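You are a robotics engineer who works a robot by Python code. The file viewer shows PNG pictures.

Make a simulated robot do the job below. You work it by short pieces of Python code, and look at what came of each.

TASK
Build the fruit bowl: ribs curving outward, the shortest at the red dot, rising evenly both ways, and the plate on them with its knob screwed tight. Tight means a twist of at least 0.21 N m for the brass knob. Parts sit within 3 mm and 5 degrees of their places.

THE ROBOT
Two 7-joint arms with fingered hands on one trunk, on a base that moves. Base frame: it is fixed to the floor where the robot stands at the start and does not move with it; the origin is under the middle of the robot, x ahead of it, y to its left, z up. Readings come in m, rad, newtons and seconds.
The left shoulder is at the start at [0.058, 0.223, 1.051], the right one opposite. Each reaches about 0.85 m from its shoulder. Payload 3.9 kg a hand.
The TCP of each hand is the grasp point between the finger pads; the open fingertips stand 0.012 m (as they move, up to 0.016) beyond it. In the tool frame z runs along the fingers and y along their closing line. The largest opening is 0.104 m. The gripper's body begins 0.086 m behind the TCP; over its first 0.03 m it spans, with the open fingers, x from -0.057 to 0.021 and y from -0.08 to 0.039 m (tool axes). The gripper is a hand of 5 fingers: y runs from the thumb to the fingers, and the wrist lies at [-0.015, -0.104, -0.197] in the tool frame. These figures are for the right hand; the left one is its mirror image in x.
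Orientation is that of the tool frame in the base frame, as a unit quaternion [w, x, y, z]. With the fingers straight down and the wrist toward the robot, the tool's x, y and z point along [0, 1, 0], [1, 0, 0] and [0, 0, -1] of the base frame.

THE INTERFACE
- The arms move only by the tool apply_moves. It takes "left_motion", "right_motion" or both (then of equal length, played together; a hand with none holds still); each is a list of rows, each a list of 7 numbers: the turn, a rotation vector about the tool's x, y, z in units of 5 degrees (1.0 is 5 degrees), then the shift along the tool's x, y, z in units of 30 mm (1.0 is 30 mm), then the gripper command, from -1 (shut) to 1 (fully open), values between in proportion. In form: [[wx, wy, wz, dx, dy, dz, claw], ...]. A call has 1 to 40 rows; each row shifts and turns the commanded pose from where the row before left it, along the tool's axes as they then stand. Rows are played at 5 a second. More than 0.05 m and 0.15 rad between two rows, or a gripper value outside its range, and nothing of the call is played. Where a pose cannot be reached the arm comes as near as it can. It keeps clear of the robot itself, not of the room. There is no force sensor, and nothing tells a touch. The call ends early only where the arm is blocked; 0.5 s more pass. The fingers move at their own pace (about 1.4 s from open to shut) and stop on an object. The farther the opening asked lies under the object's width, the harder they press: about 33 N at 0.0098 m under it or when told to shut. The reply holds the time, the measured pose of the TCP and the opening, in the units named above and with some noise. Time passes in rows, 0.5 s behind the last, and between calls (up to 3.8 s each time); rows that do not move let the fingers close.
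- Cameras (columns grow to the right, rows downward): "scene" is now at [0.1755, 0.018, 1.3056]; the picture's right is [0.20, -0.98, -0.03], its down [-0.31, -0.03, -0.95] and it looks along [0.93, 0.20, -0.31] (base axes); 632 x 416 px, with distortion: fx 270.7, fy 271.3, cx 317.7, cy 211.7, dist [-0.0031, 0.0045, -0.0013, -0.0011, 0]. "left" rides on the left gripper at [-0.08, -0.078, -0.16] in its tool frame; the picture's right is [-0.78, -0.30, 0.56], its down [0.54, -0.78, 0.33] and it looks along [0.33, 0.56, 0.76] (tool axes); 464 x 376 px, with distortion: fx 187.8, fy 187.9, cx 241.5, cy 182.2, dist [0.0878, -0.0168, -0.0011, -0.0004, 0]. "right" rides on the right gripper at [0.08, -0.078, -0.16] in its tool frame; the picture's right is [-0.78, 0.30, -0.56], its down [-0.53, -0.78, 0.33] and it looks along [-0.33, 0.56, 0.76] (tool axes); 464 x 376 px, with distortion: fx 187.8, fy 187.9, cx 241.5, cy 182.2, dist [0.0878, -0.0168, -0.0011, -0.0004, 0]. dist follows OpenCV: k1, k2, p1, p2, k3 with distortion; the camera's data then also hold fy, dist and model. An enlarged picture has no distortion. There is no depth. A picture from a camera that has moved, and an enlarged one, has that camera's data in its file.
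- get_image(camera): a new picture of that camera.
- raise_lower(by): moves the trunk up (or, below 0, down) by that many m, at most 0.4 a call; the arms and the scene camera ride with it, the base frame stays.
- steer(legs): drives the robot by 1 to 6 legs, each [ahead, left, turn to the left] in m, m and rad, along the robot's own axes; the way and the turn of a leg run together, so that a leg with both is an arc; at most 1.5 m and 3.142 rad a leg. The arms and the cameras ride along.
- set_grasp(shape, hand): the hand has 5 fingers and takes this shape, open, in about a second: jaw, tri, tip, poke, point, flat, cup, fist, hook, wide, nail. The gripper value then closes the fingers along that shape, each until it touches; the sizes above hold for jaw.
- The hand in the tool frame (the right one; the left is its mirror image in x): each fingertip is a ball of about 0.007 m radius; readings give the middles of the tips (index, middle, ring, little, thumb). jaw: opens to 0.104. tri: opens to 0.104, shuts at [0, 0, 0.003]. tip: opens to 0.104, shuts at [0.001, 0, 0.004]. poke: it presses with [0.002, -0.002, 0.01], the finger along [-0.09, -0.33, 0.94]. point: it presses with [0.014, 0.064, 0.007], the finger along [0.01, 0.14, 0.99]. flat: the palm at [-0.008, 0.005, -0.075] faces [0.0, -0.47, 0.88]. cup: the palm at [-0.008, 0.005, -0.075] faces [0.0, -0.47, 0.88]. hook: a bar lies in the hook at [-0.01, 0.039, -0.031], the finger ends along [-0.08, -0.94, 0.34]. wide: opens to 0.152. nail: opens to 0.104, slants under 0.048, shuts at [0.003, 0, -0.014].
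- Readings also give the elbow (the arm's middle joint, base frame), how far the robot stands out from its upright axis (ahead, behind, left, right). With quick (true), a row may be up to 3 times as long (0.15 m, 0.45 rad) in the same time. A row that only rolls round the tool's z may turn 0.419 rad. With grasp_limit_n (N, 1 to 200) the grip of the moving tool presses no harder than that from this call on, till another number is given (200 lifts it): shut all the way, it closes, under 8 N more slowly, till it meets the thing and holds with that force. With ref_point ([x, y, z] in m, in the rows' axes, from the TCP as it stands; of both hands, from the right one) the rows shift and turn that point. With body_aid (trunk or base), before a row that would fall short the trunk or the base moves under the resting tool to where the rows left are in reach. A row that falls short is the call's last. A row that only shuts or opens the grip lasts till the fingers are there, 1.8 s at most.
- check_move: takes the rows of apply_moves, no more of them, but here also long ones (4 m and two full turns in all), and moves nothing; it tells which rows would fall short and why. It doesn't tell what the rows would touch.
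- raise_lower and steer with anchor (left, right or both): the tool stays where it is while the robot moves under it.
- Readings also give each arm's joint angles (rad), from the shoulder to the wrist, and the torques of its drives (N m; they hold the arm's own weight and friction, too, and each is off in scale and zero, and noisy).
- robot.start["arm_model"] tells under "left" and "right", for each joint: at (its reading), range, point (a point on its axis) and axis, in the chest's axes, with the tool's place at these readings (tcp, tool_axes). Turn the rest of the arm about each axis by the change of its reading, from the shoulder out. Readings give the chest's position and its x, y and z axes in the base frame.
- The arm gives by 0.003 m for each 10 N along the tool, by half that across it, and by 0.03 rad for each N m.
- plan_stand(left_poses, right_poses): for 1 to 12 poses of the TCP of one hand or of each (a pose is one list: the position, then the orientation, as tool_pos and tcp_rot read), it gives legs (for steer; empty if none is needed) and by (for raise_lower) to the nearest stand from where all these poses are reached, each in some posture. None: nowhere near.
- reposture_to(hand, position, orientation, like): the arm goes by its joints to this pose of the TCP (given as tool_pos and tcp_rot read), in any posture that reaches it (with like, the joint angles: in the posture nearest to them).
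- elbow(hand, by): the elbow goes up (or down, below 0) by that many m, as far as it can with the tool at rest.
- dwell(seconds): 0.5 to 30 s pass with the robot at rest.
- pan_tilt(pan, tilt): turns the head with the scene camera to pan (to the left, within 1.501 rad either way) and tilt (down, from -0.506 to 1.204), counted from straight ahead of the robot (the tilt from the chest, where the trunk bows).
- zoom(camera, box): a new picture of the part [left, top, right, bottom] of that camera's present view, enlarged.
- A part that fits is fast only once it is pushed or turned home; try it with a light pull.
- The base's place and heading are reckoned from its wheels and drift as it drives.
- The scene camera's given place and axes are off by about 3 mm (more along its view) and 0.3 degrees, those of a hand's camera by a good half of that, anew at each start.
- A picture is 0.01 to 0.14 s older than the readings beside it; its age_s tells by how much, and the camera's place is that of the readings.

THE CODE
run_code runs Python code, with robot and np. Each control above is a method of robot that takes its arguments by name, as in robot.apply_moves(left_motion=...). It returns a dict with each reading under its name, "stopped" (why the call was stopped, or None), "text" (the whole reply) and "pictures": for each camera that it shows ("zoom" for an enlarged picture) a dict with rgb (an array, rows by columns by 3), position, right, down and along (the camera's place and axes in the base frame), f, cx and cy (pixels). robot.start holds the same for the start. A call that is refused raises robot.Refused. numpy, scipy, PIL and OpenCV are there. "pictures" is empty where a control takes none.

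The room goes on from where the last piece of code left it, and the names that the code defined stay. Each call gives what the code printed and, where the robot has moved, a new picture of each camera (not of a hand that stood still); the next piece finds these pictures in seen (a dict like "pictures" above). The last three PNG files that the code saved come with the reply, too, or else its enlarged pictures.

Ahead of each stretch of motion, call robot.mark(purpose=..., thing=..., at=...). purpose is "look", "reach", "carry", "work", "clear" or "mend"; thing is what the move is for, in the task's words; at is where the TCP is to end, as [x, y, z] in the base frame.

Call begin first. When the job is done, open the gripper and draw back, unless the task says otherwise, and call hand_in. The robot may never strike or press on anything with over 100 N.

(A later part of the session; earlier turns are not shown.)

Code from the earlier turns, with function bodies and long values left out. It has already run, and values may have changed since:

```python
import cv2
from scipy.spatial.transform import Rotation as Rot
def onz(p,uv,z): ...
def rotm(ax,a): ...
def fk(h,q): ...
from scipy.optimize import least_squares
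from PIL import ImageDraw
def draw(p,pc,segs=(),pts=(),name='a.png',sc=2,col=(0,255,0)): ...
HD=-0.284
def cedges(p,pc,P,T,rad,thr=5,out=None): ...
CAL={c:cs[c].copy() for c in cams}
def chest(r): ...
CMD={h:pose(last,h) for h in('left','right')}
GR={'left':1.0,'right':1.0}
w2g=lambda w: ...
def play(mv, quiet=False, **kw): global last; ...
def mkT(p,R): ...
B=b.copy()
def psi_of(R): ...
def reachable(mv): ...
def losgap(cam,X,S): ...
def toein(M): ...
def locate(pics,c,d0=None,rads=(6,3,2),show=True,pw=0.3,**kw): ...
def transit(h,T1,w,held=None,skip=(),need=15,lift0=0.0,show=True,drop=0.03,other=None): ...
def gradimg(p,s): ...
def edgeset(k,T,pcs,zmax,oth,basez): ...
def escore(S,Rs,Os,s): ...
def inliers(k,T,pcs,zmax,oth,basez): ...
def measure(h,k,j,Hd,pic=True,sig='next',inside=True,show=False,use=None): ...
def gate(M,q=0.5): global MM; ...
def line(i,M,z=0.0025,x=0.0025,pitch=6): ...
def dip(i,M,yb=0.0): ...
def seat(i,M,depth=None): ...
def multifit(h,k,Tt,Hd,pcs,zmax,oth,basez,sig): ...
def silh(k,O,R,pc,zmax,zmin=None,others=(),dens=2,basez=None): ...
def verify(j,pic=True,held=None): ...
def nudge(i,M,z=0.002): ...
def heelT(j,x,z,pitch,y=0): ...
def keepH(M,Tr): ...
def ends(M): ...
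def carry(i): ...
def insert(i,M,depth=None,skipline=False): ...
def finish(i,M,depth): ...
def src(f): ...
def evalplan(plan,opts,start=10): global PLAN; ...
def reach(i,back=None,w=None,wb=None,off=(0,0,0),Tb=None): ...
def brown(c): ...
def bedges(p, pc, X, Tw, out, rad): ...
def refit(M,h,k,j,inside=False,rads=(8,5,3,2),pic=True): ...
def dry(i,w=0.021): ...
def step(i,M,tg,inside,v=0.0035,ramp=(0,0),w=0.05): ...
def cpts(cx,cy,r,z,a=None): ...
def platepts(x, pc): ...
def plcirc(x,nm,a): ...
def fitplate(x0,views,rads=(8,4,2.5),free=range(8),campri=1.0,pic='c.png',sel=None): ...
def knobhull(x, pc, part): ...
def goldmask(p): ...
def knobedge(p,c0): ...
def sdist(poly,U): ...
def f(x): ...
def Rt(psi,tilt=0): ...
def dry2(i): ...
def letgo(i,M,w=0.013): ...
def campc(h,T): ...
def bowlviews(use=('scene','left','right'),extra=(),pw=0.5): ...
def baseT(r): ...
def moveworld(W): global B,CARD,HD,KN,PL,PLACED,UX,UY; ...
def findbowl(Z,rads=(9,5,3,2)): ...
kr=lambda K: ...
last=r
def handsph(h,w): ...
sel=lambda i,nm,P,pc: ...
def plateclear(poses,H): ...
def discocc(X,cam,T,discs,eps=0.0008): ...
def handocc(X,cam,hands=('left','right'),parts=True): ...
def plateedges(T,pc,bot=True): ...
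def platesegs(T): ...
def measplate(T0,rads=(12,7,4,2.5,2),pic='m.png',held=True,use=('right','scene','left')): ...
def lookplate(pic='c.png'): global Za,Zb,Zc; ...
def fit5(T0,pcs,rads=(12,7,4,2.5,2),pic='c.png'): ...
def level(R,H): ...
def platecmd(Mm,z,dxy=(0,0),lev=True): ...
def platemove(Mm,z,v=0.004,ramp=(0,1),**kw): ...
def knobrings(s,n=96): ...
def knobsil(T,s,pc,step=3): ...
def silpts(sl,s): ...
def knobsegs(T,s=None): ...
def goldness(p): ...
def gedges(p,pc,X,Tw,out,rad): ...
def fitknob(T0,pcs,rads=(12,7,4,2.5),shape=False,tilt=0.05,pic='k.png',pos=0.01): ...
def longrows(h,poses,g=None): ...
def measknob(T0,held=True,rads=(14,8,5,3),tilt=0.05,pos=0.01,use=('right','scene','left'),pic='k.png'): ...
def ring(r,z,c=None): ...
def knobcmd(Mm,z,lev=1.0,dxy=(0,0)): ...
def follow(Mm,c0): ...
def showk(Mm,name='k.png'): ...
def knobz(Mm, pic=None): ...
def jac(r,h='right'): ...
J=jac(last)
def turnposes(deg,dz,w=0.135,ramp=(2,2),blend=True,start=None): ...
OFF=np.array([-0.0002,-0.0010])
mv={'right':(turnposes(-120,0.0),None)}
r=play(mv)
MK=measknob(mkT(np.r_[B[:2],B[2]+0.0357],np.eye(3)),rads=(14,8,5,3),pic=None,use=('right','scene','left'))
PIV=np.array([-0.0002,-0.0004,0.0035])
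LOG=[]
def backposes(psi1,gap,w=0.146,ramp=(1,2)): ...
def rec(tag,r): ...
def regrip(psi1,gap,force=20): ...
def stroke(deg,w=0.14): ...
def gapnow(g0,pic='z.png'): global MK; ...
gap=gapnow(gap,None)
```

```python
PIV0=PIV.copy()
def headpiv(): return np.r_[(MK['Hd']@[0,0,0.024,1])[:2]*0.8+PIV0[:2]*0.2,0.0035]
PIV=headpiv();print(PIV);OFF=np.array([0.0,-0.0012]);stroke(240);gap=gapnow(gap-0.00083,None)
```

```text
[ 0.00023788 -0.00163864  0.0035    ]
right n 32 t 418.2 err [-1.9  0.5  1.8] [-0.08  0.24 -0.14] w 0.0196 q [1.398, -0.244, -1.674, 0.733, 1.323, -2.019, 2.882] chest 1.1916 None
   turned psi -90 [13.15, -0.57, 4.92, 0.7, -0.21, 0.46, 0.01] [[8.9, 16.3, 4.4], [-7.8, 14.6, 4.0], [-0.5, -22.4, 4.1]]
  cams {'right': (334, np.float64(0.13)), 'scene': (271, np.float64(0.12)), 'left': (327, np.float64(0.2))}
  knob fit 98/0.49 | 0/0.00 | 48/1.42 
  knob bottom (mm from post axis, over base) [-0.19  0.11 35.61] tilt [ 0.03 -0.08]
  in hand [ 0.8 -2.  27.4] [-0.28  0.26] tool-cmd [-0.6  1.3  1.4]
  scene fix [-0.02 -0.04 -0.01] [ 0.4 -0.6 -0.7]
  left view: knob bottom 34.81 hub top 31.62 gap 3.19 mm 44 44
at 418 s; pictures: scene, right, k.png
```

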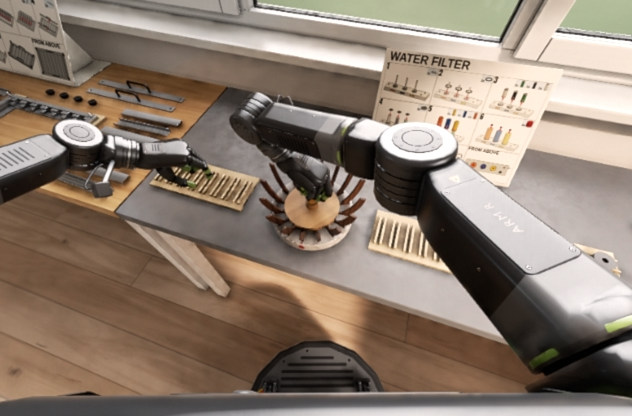

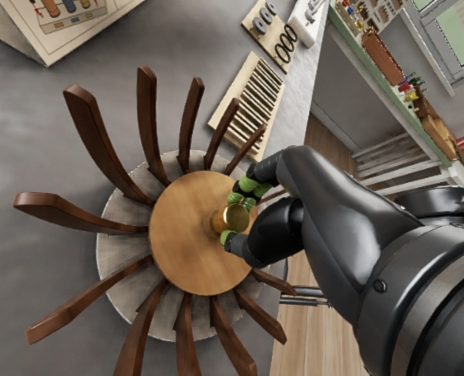

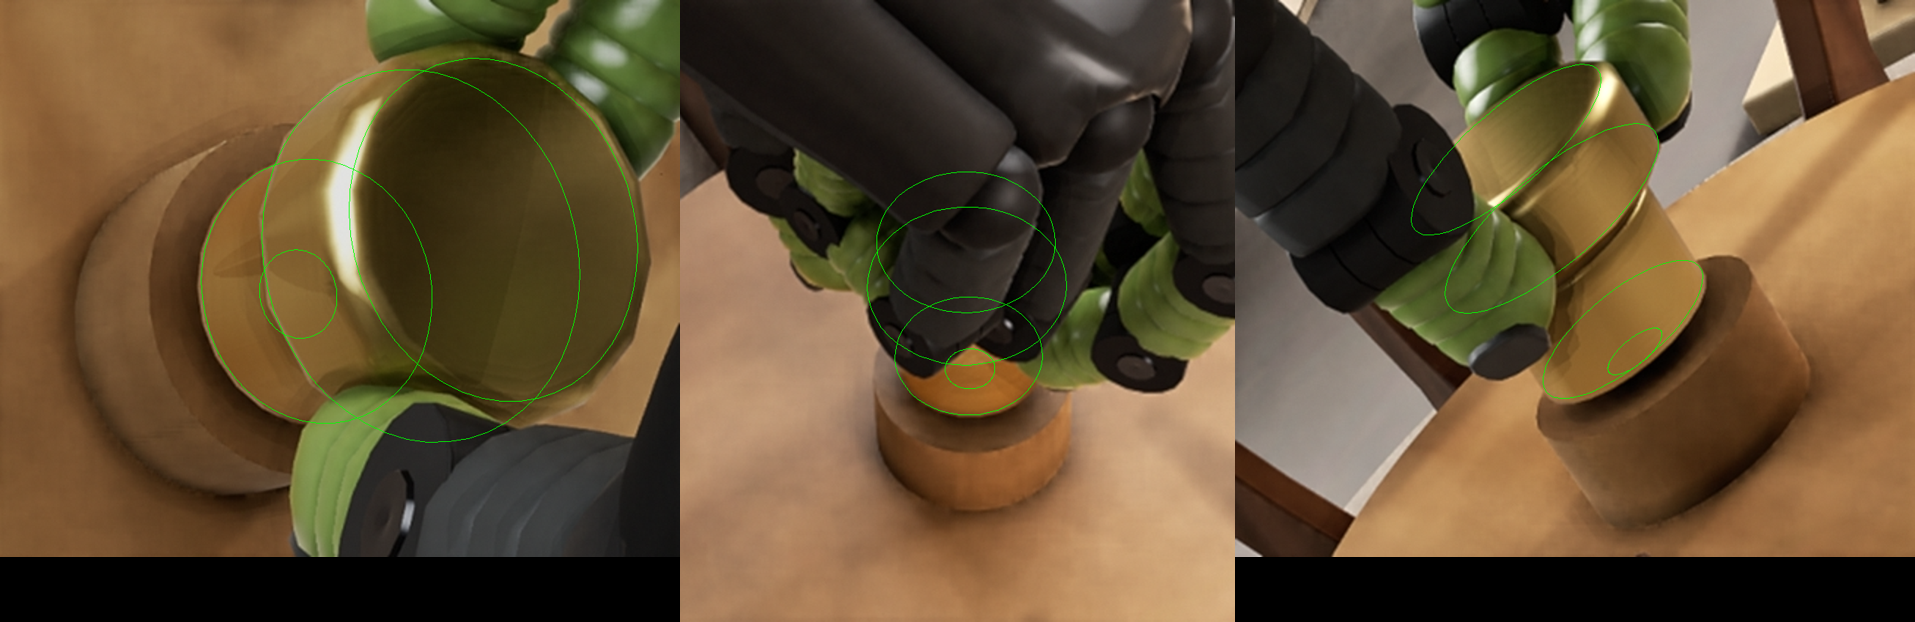

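```python
def cycle(psi1,deg,force=20):
    global PIV,OFF,gap
    PIV=PIV0.copy();OFF=np.array([0.0003,-0.0026]);regrip(psi1,gap,force);gap=gapnow(gap,None)
    PIV=headpiv();OFF=np.array([0.0,-0.0012]);stroke(deg);gap=gapnow(gap-0.00125*deg/360,None)
cycle(150,240);assert 0.002<gap<0.0027
cycle(150,240)
```

```text
right n 33 t 428.0 err [-0.9  3.  -0.5] [0.02 0.26 0.09] w 0.0224 q [1.417, 0.154, -1.639, 0.93, 2.142, -1.379, -1.623] chest 1.1875 None
   gripped psi 150 [14.84, 0.97, 8.62, 2.13, 1.82, 0.1, 0.2] [[9.2, 18.3, 4.3], [-9.0, 18.0, 3.5], [0.1, -19.6, 3.4]]
  cams {'right': (266, np.float64(0.14)), 'scene': (312, np.float64(0.1)), 'left': (346, np.float64(0.19))}
  knob fit 127/0.61 | 7/2.72 | 58/0.99 
  knob bottom (mm from post axis, over base) [ 0.23  0.28 35.12] tilt [-0.44  1.44]
  in hand [-0.2  0.7 26.3] [-1.04  1.36] tool-cmd [ 0.9  1.9 -0.2]
  scene fix [-0.03 -0.05  0.  ] [ 0.5 -0.7 -0.7]
  left view: knob bottom 34.96 hub top 31.80 gap 3.16 mm 44 46
right n 32 t 434.7 err [-0.8  1.3  1.7] [-0.36 -0.06  0.33] w 0.0217 q [1.407, -0.253, -1.677, 0.726, 1.321, -2.019, 2.873] chest 1.1869 None
   turned psi -90 [15.7, 0.84, 6.16, -0.21, -1.93, 0.33, 0.38] [[7.9, 19.5, 4.2], [-9.6, 18.1, 4.5], [-0.4, -18.9, 3.1]]
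  cams {'right': (334, np.float64(0.14)), 'scene': (256, np.float64(0.12)), 'left': (325, np.float64(0.2))}
  knob fit 86/0.67 | 0/0.00 | 51/1.01 
  knob bottom (mm from post axis, over base) [-0.16  0.1  34.8 ] tilt [-0.02 -0.03]
  in hand [-0.5  1.3 27. ] [0.04 0.22] tool-cmd [-0.1  1.7  1. ]
  scene fix [-0.02 -0.05 -0.02] [ 0.6 -0.7 -0.4]
  left view: knob bottom 34.08 hub top 31.69 gap 2.38 mm 44 47
right n 33 t 444.0 err [-1.1  3.3  1.9] [0.11 0.66 0.09] w 0.0236 q [1.426, 0.155, -1.651, 0.932, 2.159, -1.375, -1.623] chest 1.1865 None
   gripped psi 150 [14.86, 2.05, 7.87, 0.51, 0.68, 0.07, 0.07] [[8.7, 18.2, 3.6], [-8.8, 16.6, 3.8], [0.8, -22.0, 2.8]]
  cams {'right': (266, np.float64(0.16)), 'scene': (316, np.float64(0.12)), 'left': (348, np.float64(0.19))}
  knob fit 120/0.73 | 9/1.40 | 53/0.76 
  knob bottom (mm from post axis, over base) [ 0.29  0.23 34.2 ] tilt [-0.38  1.3 ]
  in hand [-0.4 -0.5 28.4] [-0.85  1.49] tool-cmd [0.  2.5 1.8]
  scene fix [-0.03 -0.05 -0.  ] [ 0.6 -0.7 -0.5]
  left view: knob bottom 34.14 hub top 31.81 gap 2.33 mm 44 46
right n 32 t 450.9 err [-1.9 -0.9  3.5] [-0.49 -0.16  0.22] w 0.0199 q [1.403, -0.26, -1.684, 0.707, 1.319, -2.014, 2.866] chest 1.1898 None
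   turned psi -90 [15.46, 0.25, 5.7, 0.09, -1.35, 0.76, 0.17] [[8.9, 16.9, 4.0], [-8.4, 18.7, 5.7], [-0.4, -20.1, 2.4]]
  cams {'right': (332, np.float64(0.14)), 'scene': (254, np.float64(0.11)), 'left': (328, np.float64(0.22))}
  knob fit 76/0.57 | 0/0.00 | 50/1.46 
  knob bottom (mm from post axis, over base) [-0.05  0.12 34.09] tilt [-0.07 -0.04]
  in hand [-0.8  0.3 28.5] [0.07 0.44] tool-cmd [0.2 1.7 2.6]
  scene fix [-0.03 -0.03 -0.01] [ 0.3 -0.8 -0.7]
  left view: knob bottom 33.24 hub top 31.70 gap 1.54 mm 44 45
at 451 s; pictures: scene, k.png
```

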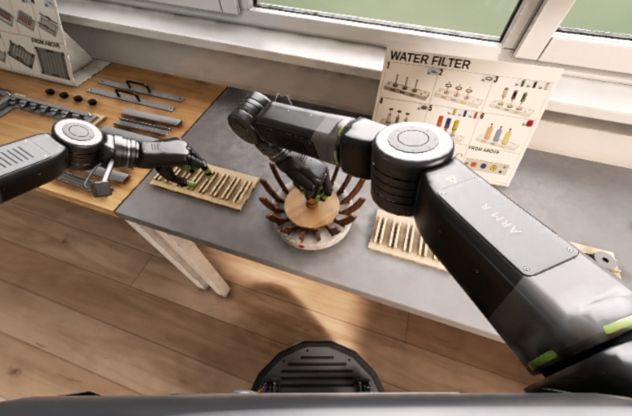

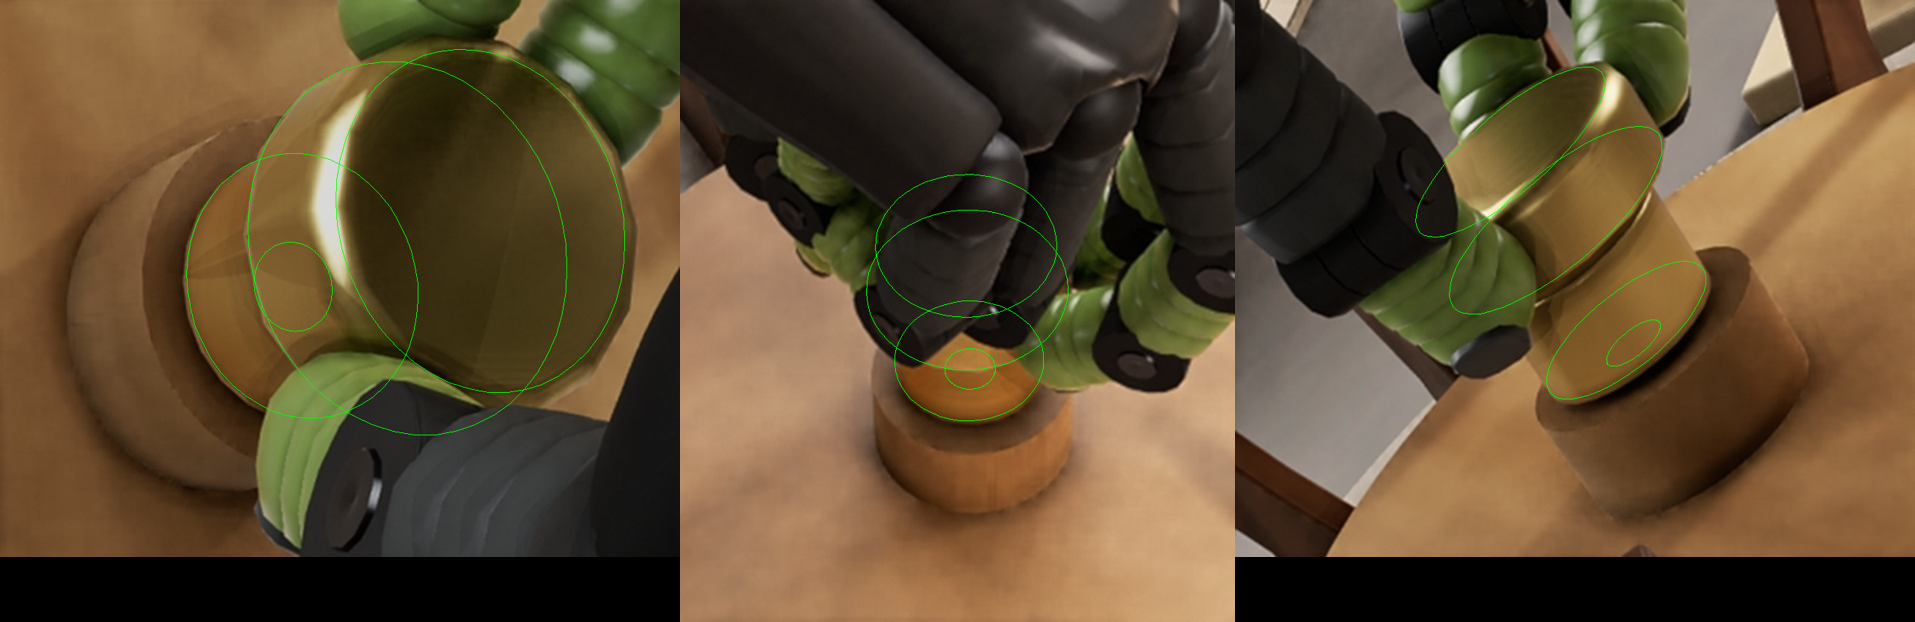

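```python
cycle(150,240);knobz(MK,'z.png')
```

```text
right n 33 t 460.1 err [-1.7  1.6  3.4] [-0.23  0.28 -0.13] w 0.0231 q [1.428, 0.152, -1.663, 0.929, 2.162, -1.37, -1.625] chest 1.1878 None
   gripped psi 150 [14.7, 1.93, 8.46, 0.84, 1.04, 0.44, 0.06] [[8.4, 18.2, 4.0], [-9.1, 18.3, 3.0], [-0.4, -20.1, 2.4]]
  cams {'right': (263, np.float64(0.15)), 'scene': (314, np.float64(0.1)), 'left': (344, np.float64(0.2))}
  knob fit 108/0.48 | 9/1.64 | 58/1.08 
  knob bottom (mm from post axis, over base) [ 0.29  0.26 33.42] tilt [-0.33  1.27]
  in hand [-0.9  0.6 28. ] [-0.76  1.04] tool-cmd [0.4 1.6 1.5]
  scene fix [-0.02 -0.03  0.  ] [ 0.3 -0.7 -0.8]
  left view: knob bottom 33.31 hub top 31.82 gap 1.49 mm 44 49
right n 32 t 466.8 err [-0.5  1.2  2.6] [-0.24 -0.08 -0.01] w 0.0204 q [1.405, -0.257, -1.677, 0.719, 1.321, -2.019, 2.875] chest 1.1886 None
   turned psi -90 [13.05, -1.69, 6.79, 1.48, 0.79, -0.34, -0.03] [[9.2, 16.9, 4.0], [-10.5, 17.9, 3.8], [-0.1, -19.5, 3.0]]
  cams {'right': (334, np.float64(0.14)), 'scene': (259, np.float64(0.12)), 'left': (328, np.float64(0.2))}
  knob fit 75/0.51 | 0/0.00 | 43/1.08 
  knob bottom (mm from post axis, over base) [-0.87 -0.55 32.26] tilt [ 0.01 -0.  ]
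  in hand [-1.7  1.8 29.7] [-0.05  0.27] tool-cmd [0.1 1.8 2.9]
  scene fix [-0.03 -0.05 -0.02] [ 0.8 -0.6 -0.7]
  left view: knob bottom 32.31 hub top 31.58 gap 0.74 mm 44 47
  left view: knob bottom 32.31 hub top 31.58 gap 0.74 mm 44 47
at 467 s; pictures: scene, k.png, z.png
```

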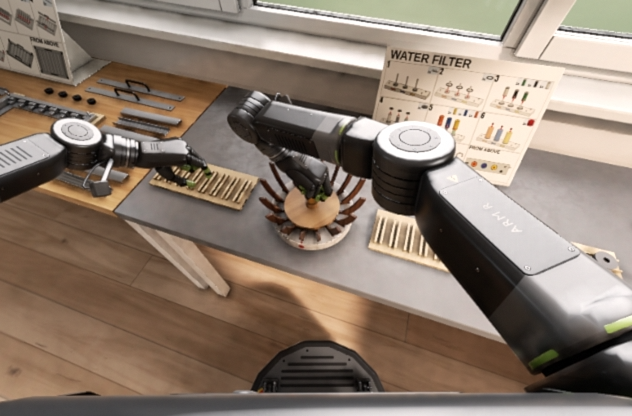

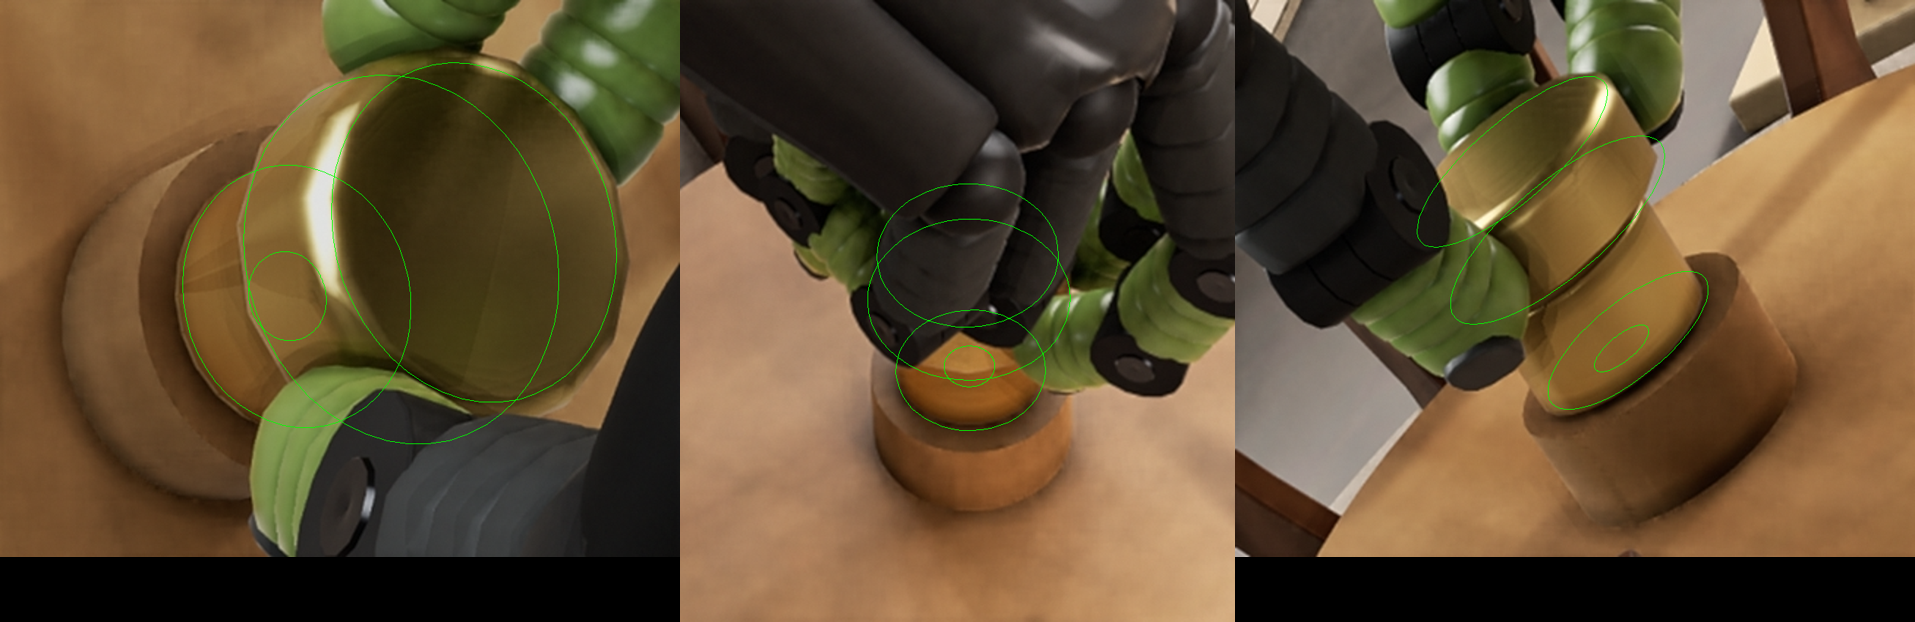

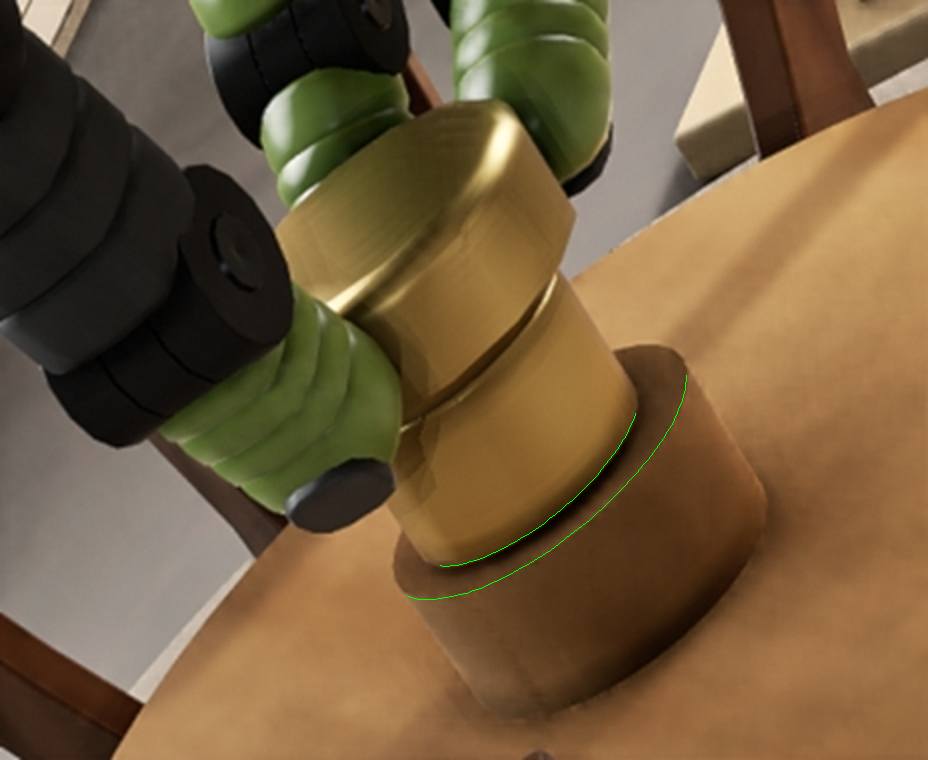

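```python
def phase(Mm,z0,n=12,pic=None,show=True):
    # angle of the head's corners in the bench frame, from the hand camera
    p,pc=Mm['pcs'][0];c=pc['position'];az=np.arctan2(c[1]-B[1],c[0]-B[0]);D=[];U=[]
    for zz,r0,a in((z0+0.0288,0.0153,az+np.pi+np.radians(np.arange(-75,76,1.5))),(z0+0.0180,0.0157,az+np.radians(np.arange(-70,71,1.5)))):
        cx,cy=B[:2]
        for rad in(9,5):
            P,Tn=cpts(cx,cy,r0,zz,a);out=P-[cx,cy,zz]
            if zz>z0+0.025: uv,nn,ok=gedges(p,pc,P,Tn,out,rad)
            else: uv,nn,ok=cedges(p,pc,P,Tn,rad,thr=1.5,out=out)
            ok&=cv2.remap(p['grn'] if 'grn' in p else (goldness(p),p['grn'])[1],uv[None,:,0].astype(np.float32),uv[None,:,1].astype(np.float32),cv2.INTER_LINEAR)[0]<0.1
            if ok.sum()<15: break
            X=np.array([onz(pc,u,zz) for u in uv[ok]]);s=least_squares(lambda x:np.hypot(X[:,0]-x[0],X[:,1]-x[1])-r0,[cx,cy],loss='cauchy',f_scale=3e-4,x_scale=1e-3);cx,cy=s.x
        else: D.append((np.arctan2(X[:,1]-cy,X[:,0]-cx),np.hypot(X[:,0]-cx,X[:,1]-cy)-r0));U.append(uv[ok])
    per=2*np.pi/n;phs=np.arange(0,per,np.radians(0.5));cost=[]
    for ph in phs:
        cs=[]
        for t_,r_ in D:
            m=0.016*np.cos(per/2)/np.cos((t_-ph)%per-per/2);A=np.c_[np.ones(len(t_)),np.cos(t_),np.sin(t_)];e=r_-m;w=np.ones(len(e))
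            for _ in range(4): co=np.linalg.lstsq(A*w[:,None],e*w,rcond=None)[0];res=e-A@co;w=1/np.sqrt(1+(res/1e-4)**2)
            cs.append(np.log1p((res/1e-4)**2).mean())
        cost.append(cs)
    cost=np.array(cost);best=lambda c_:np.degrees((phs[c_.argmin()]-HD)%per)
    ph=best(cost.sum(1))
    if show: print('  n',n,'corner angle %.1f'%ph,[round(best(cost[:,i]),1) for i in range(len(D))],'cost',cost.min(0).round(2),cost.max(0).round(2))
    if pic:
        a=np.radians(ph)+HD+np.arange(n+1)*per;im=draw(p,pc,[cpts(*B[:2],0.016,z0+0.018,a)[0],cpts(*B[:2],0.0157,z0+0.0288,a)[0]],name=None,sc=2);d=ImageDraw.Draw(im)
        for u in (np.vstack(U)+.5)*2-.5:d.ellipse([u[0]-1.5,u[1]-1.5,u[0]+1.5,u[1]+1.5],fill=(0,255,255))
        im.save(pic)
    return ph
for n_ in(10,14,16): phase(MK,B[2]+0.0324,n_)
phase(MK,B[2]+0.0324,12,'ph.png')
sg_=np.array([0.25,0.25,0.25,0.15,0.07,0.07,0.04]);ch=chest(last)
for ps_,q_ in((150,LOG[-2]['q']),(75,[1.585,0.396,-2.039,1.606,1.239,-0.468,0.48]),(25,[1.663,0.246,-2.019,1.765,0.81,-1.133,1.738]),(-90,LOG[-1]['q'])):
    r_=dict(last);r_['right_joint angles']=q_;J=jac(r_);A=np.vstack([J.T/sg_[:,None],np.c_[np.zeros((2,3)),np.eye(2)/0.2,np.zeros(2)]]);C=np.linalg.inv(A.T@A);print(ps_,np.sqrt(np.diag(C)).round(3),J[5].round(2))
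```

```text
n 10 corner angle 24.0 [np.float64(23.5), np.float64(4.0)] cost [1.12 1.28] [1.57 1.52]
  n 14 corner angle 19.0 [np.float64(19.5), np.float64(19.0)] cost [0.21 0.02] [1.36 1.43]
  n 16 corner angle 19.0 [np.float64(19.0), np.float64(19.0)] cost [0.45 0.5 ] [1.1  1.15]
  n 12 corner angle 20.5 [np.float64(21.0), np.float64(18.0)] cost [0.72 0.66] [1.49 1.5 ]
150 [0.742 0.521 0.452 0.11  0.162 0.094] [ 0.   -0.99 -0.17  0.98 -0.2  -0.6  -0.8 ]
75 [0.592 0.638 0.603 0.12  0.161 0.117] [ 0.   -1.   -0.01  0.89 -0.46  0.26 -0.79]
25 [0.499 0.652 0.597 0.129 0.122 0.083] [ 0.   -1.    0.06  0.9  -0.42  0.61 -0.79]
-90 [0.692 0.667 0.492 0.148 0.135 0.078] [ 0.   -0.98 -0.19  0.98 -0.18  0.16 -0.8 ]
at 467 s; pictures: ph.png
```

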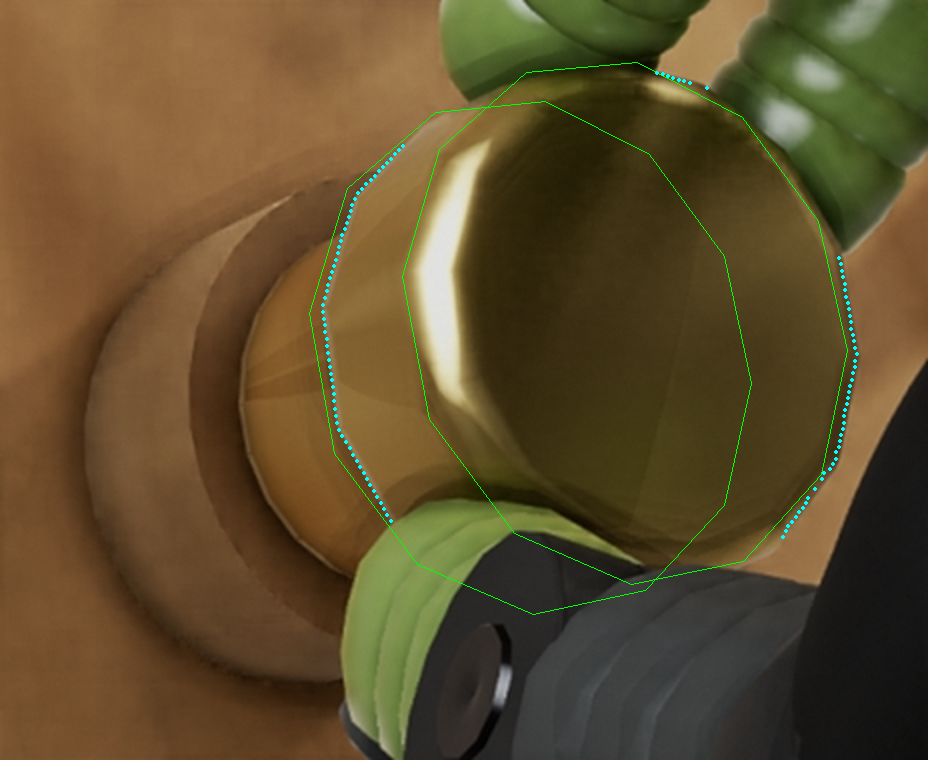

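```python
PH=[]
def status(tag,pic='ph.png'):
    global gap
    gap=gapnow(max(gap,0.0),None);ph=phase(MK,B[2]+0.0317+max(gap,0),14,pic);pt=psi_of(MK['Tt'][:3,:3]);pcm=psi_of(CMD['right'][1]);per=360/14
    PH.append((pcm,pt,ph));print('  >>',tag,'cmd %.1f tool %.2f (lag %.2f) corner %.1f corner-tool %.1f'%(pcm,pt,pt-pcm,ph,(ph-pt)%per))
PIV=PIV0.copy();OFF=np.array([0.0001,-0.0022]);regrip(165,gap-0.0012,20);status('gripped',None)
PIV=headpiv();OFF=np.array([0.0,-0.0012]);stroke(175);gap-=0.0006;status('turned')
```

```text
right n 34 t 476.5 err [-1.6  1.1  5.4] [-0.16  0.04  0.11] w 0.0231 q [1.428, 0.042, -1.656, 0.761, 2.138, -1.566, -1.878] chest 1.1876 None
   gripped psi 165 [14.75, 2.46, 6.85, 0.35, 0.6, 0.0, -0.01] [[9.1, 16.2, 3.9], [-9.5, 17.4, 3.9], [0.3, -21.2, 3.0]]
  cams {'right': (293, np.float64(0.14)), 'scene': (308, np.float64(0.12)), 'left': (344, np.float64(0.23))}
  knob fit 92/0.89 | 3/0.15 | 73/0.34 
  knob bottom (mm from post axis, over base) [ 0.58 -0.97 32.89] tilt [-3.58  5.94]
  in hand [-0.3 -1.3 30.7] [-4.85  4.94] tool-cmd [-0.7  1.4  5.6]
  scene fix [-0.02 -0.05  0.  ] [ 0.7 -0.6 -0.6]
  left view: knob bottom 32.29 hub top 31.59 gap 0.70 mm 44 50
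  n 14 corner angle 19.0 [np.float64(19.0), np.float64(19.0)] cost [0.21 0.12] [1.39 1.43]
  >> gripped cmd 165.0 tool 165.13 (lag 0.13) corner 19.0 corner-tool 8.2
right n 24 t 481.7 err [0.4 0.  6.9] [ 0.41 -0.01  0.4 ] w 0.0211 q [1.557, 0.094, -1.883, 1.585, 0.942, -1.559, 2.108] chest 1.1872 None
   turned psi -10 [11.63, 0.09, 9.45, 1.09, -0.19, 0.42, 0.18] [[9.1, 16.2, 3.9], [-10.0, 17.0, 2.7], [0.9, -19.6, 3.6]]
  cams {'right': (307, np.float64(0.13)), 'scene': (224, np.float64(0.12)), 'left': (340, np.float64(0.2))}
  knob fit 67/0.60 | 0/0.00 | 65/0.76 
  knob bottom (mm from post axis, over base) [ 0.35 -0.57 31.14] tilt [ 0.7  -2.26]
  in hand [-2.   0.7 31.7] [-1.98  1.  ] tool-cmd [0.1 0.6 5.5]
  scene fix [-0.03 -0.13 -0.02] [ 1.6 -0.7 -0.3]
  left view: knob bottom 31.88 hub top 31.70 gap 0.19 mm 44 50
  n 14 corner angle 24.0 [np.float64(24.5), np.float64(24.0)] cost [0.2  0.19] [1.29 1.61]
  >> turned cmd -10.0 tool -9.59 (lag 0.41) corner 24.0 corner-tool 7.9
at 482 s; pictures: scene, right, k.png, ph.png
```

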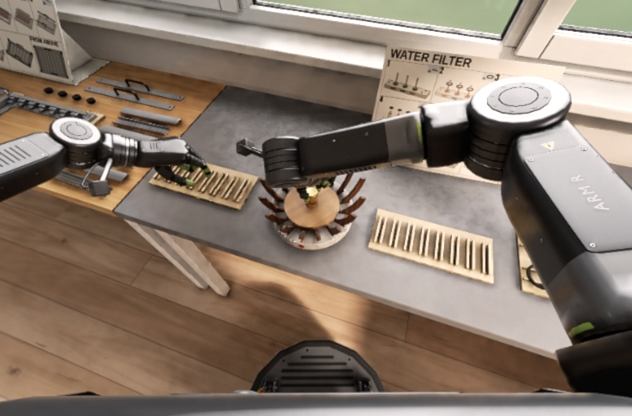

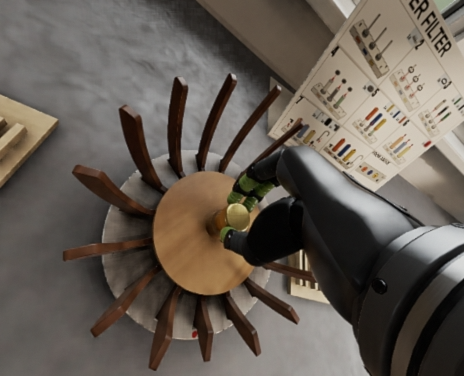

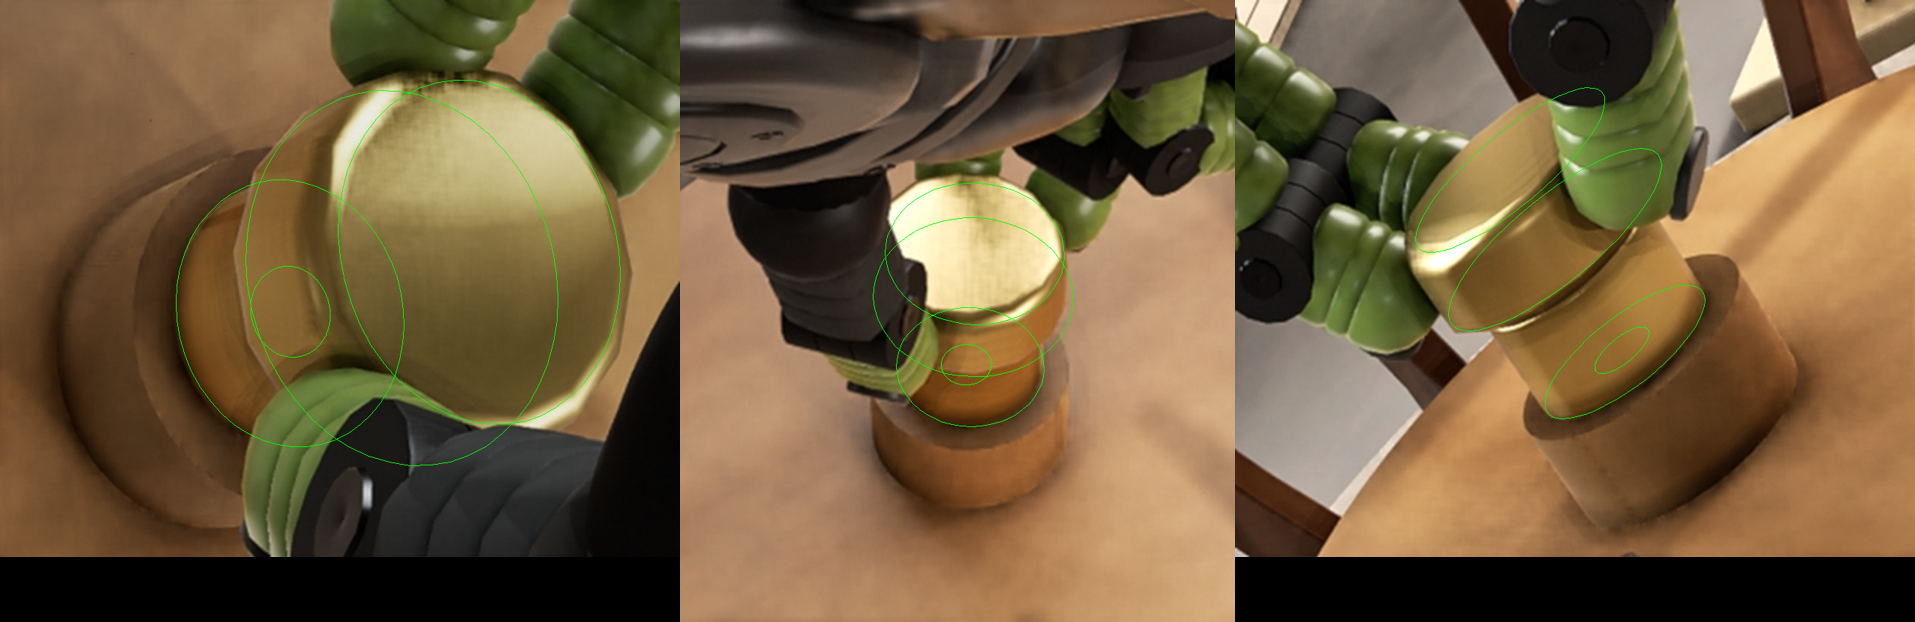

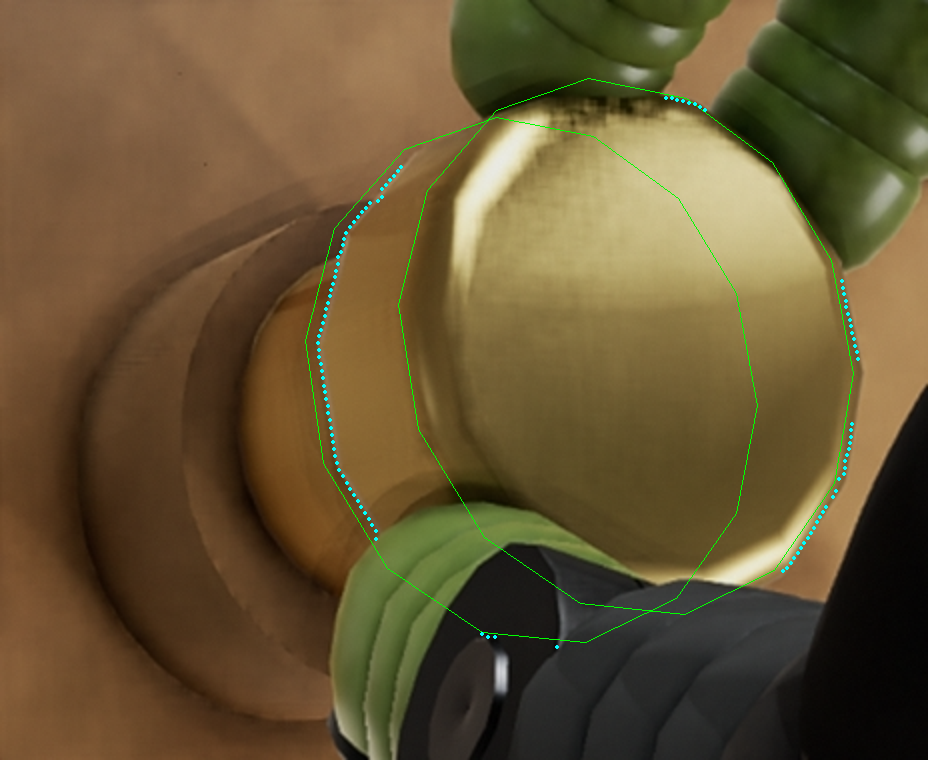

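```python
def turn(deg,w=0.1):
    mv={'right':(turnposes(-deg,-0.00125*deg/360,w=w,ramp=(1,1),blend=False),None)};reachable(mv);r=play(mv);rec('turned',r)
def tnoise(n=4):
    out=[]
    for _ in range(n):
        r=robot.check_move(right_motion=[[0,0,0,0,0,0,GR['right']]])
        if 'right_joint torques' in r: out.append(r['right_joint torques'])
    return out
print(tnoise(2))
turn(45);status('45 more')
```

```text
[]
right n 9 t 483.9 err [-0.5  1.3  5.7] [-0.06 -0.36  0.19] w 0.0218 q [1.401, -0.103, -1.679, 1.15, 1.059, -1.951, 2.527] chest 1.1865 None
   turned psi -55 [12.67, -2.14, 7.81, 1.85, -0.3, 0.31, 0.12] [[9.1, 16.2, 3.9], [-10.3, 17.7, 3.4], [-0.9, -19.4, 2.4]]
  cams {'right': (321, np.float64(0.13)), 'scene': (242, np.float64(0.12)), 'left': (370, np.float64(0.19))}
  knob fit 38/0.65 | 10/0.23 | 88/0.76 
  knob bottom (mm from post axis, over base) [-0.18  0.21 31.89] tilt [ 0.   -0.04]
  in hand [-2.3  0.4 31.2] [0.09 0.07] tool-cmd [0.2 1.4 6. ]
  scene fix [-0.03 -0.07 -0.03] [ 0.8 -0.7 -0.6]
  left view: knob bottom 31.58 hub top 31.63 gap -0.06 mm 44 49
  n 14 corner angle 8.3 [np.float64(13.8), np.float64(8.3)] cost [0.92 0.06] [1.21 1.49]
  >> 45 more cmd -55.0 tool -54.91 (lag 0.09) corner 8.3 corner-tool 11.8
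at 484 s; pictures: scene, right, k.png, ph.png
```

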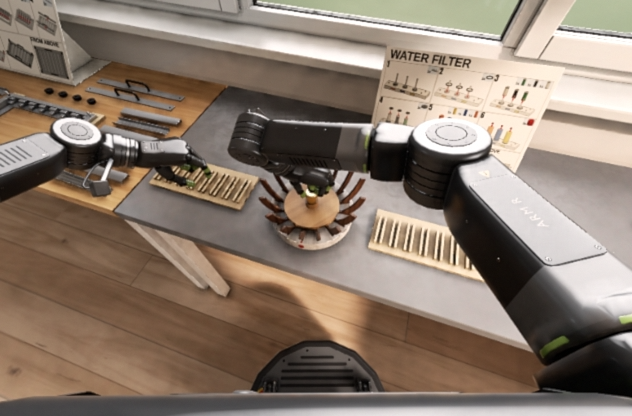

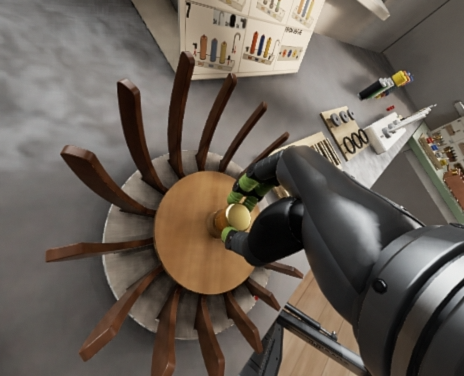

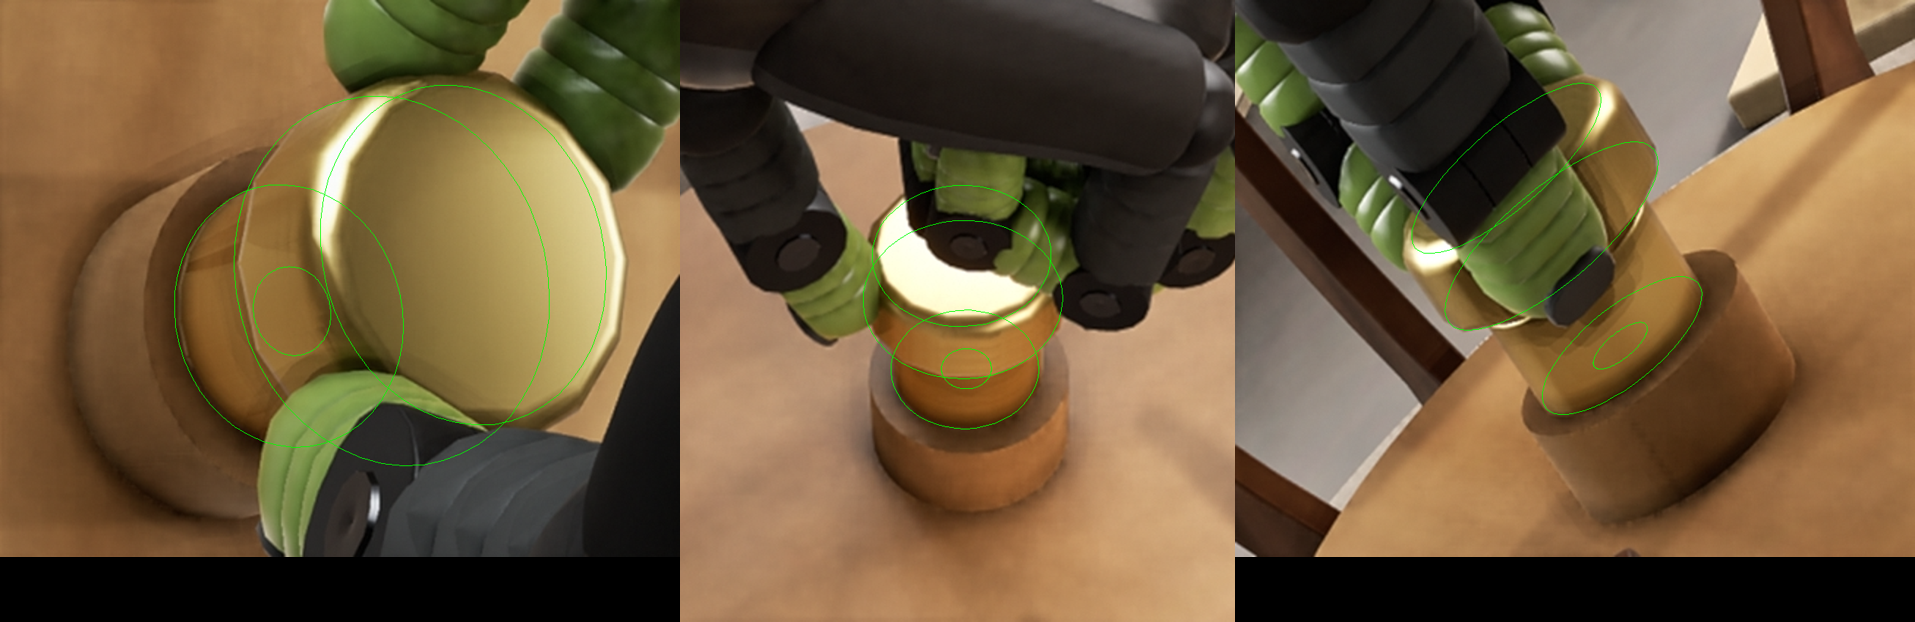

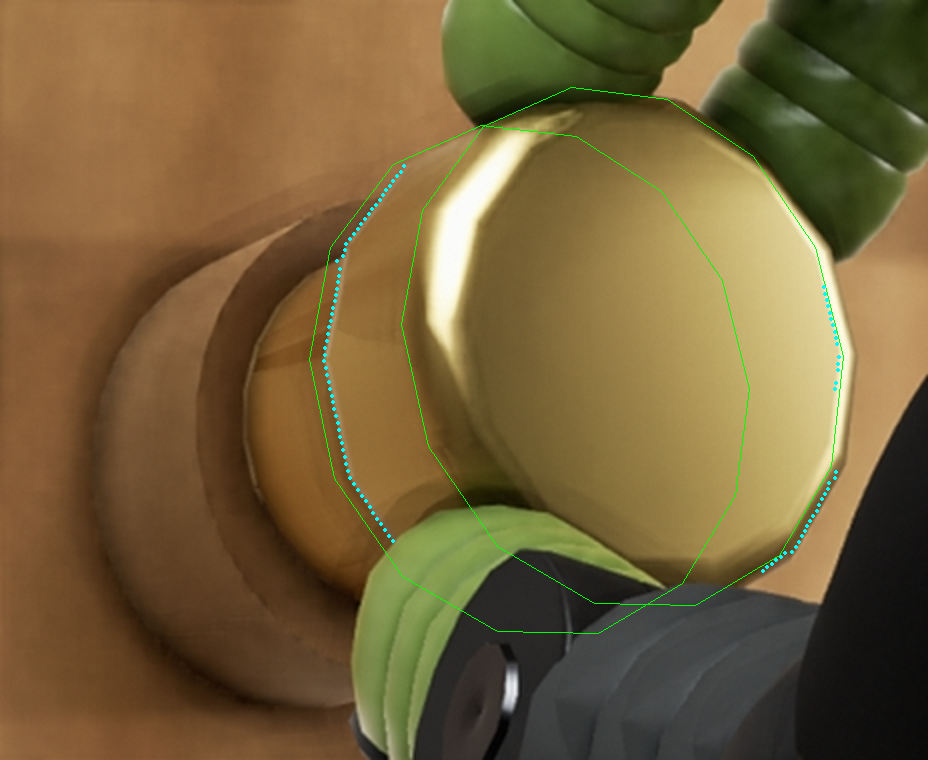

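```python
CMD['right']=(CMD['right'][0]+[0,0,0.0055],CMD['right'][1]);gap=0.0
def wrench(ra,rb):
    J=jac(rb);A=np.vstack([J.T/sg_[:,None],np.c_[np.zeros((2,3)),np.eye(2)/0.2,np.zeros(2)]]);d=np.array(rb['right_joint torques'])-np.array(ra['right_joint torques'])
    w=np.linalg.lstsq(A,np.r_[d/sg_,0,0],rcond=None)[0];print('  change of load: force',w[:3].round(1),'moment',w[3:].round(2),'misfit',((J.T@w-d)/sg_).round(1));return w
ra=last;r=play({'right':([CMD['right']],w2g(0.045))});rec('opened',r);wrench(r,ra);status('opened',None)
PIV=PIV0.copy();OFF=np.array([-0.0001,-0.0012]);ps=backposes(45,0.0);mv={'right':(ps,w2g(0.045))};reachable(mv)
robot.mark(purpose="work",thing="knob",at=[float(v) for v in ps[-1][0]]);r=play(mv);rec('back',r);R_open=r;status('back')
```

```text
right n 1 t 485.6 err [-1.5  2.1  1.6] [0.09 0.13 0.19] w 0.0453 q [1.4, -0.105, -1.676, 1.152, 1.061, -1.955, 2.525] chest 1.186 None
   opened psi -55 [13.62, 0.3, 7.22, 1.18, -0.7, -0.38, 0.08] [[8.2, 30.4, 3.8], [-9.2, 30.1, 4.2], [0.0, -31.1, 3.3]]
  change of load: force [-0.8  4.5 -1.4] moment [-0.2   0.   -0.16] misfit [ 0.4  0.8 -0.2  0.7  0.3  0.3  0.1]
  cams {'right': (315, np.float64(0.13)), 'scene': (243, np.float64(0.12)), 'left': (376, np.float64(0.2))}
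  knob fit 139/1.27 | 26/1.27 | 95/1.61 
  knob bottom (mm from post axis, over base) [ 3.000e-02 -2.900e-01  3.213e+01] tilt [-0.4  -0.03]
  in hand [-1.7  2.8 31.4] [-0.4 -0.2] tool-cmd [-0.9  2.9  0.9]
  scene fix [-0.02 -0.04 -0.  ] [ 0.5 -0.6 -0.7]
  left view: knob bottom 31.66 hub top 31.70 gap -0.04 mm 44 50
  n 14 corner angle 8.3 [np.float64(8.3), np.float64(8.3)] cost [0.44 0.07] [1.52 1.51]
  >> opened cmd -55.0 tool -54.86 (lag 0.14) corner 8.3 corner-tool 11.8
right n 14 t 488.9 err [-0.7  2.3  2.1] [-0.02  0.41  0.52] w 0.045 q [1.576, 0.361, -1.927, 1.749, 0.82, -0.92, 1.281] chest 1.1881 None
   back psi 45 [12.21, 1.99, 9.87, 0.7, -0.82, 0.45, 0.13] [[8.2, 30.4, 3.8], [-9.2, 30.1, 4.2], [0.0, -31.1, 3.3]]
  cams {'right': (292, np.float64(0.12)), 'scene': (248, np.float64(0.12)), 'left': (348, np.float64(0.23))}
  knob fit 172/0.69 | 30/0.47 | 118/1.82 
  knob bottom (mm from post axis, over base) [ 0.59 -0.12 32.65] tilt [ 0.24 -0.87]
  in hand [-1.9  0.6 27.2] [-0.65 -0.79] tool-cmd [-0.9  1.9  1.4]
  scene fix [-0.02 -0.03 -0.03] [ 0.5 -0.6 -0.5]
  left view: knob bottom 31.71 hub top 31.67 gap 0.04 mm 43 51
  n 14 corner angle 8.3 [np.float64(8.3), np.float64(8.3)] cost [0.22 0.1 ] [1.42 1.51]
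  >> back cmd 45.0 tool 45.38 (lag 0.38) corner 8.3 corner-tool 14.4
at 489 s; pictures: scene, right, k.png, ph.png
```

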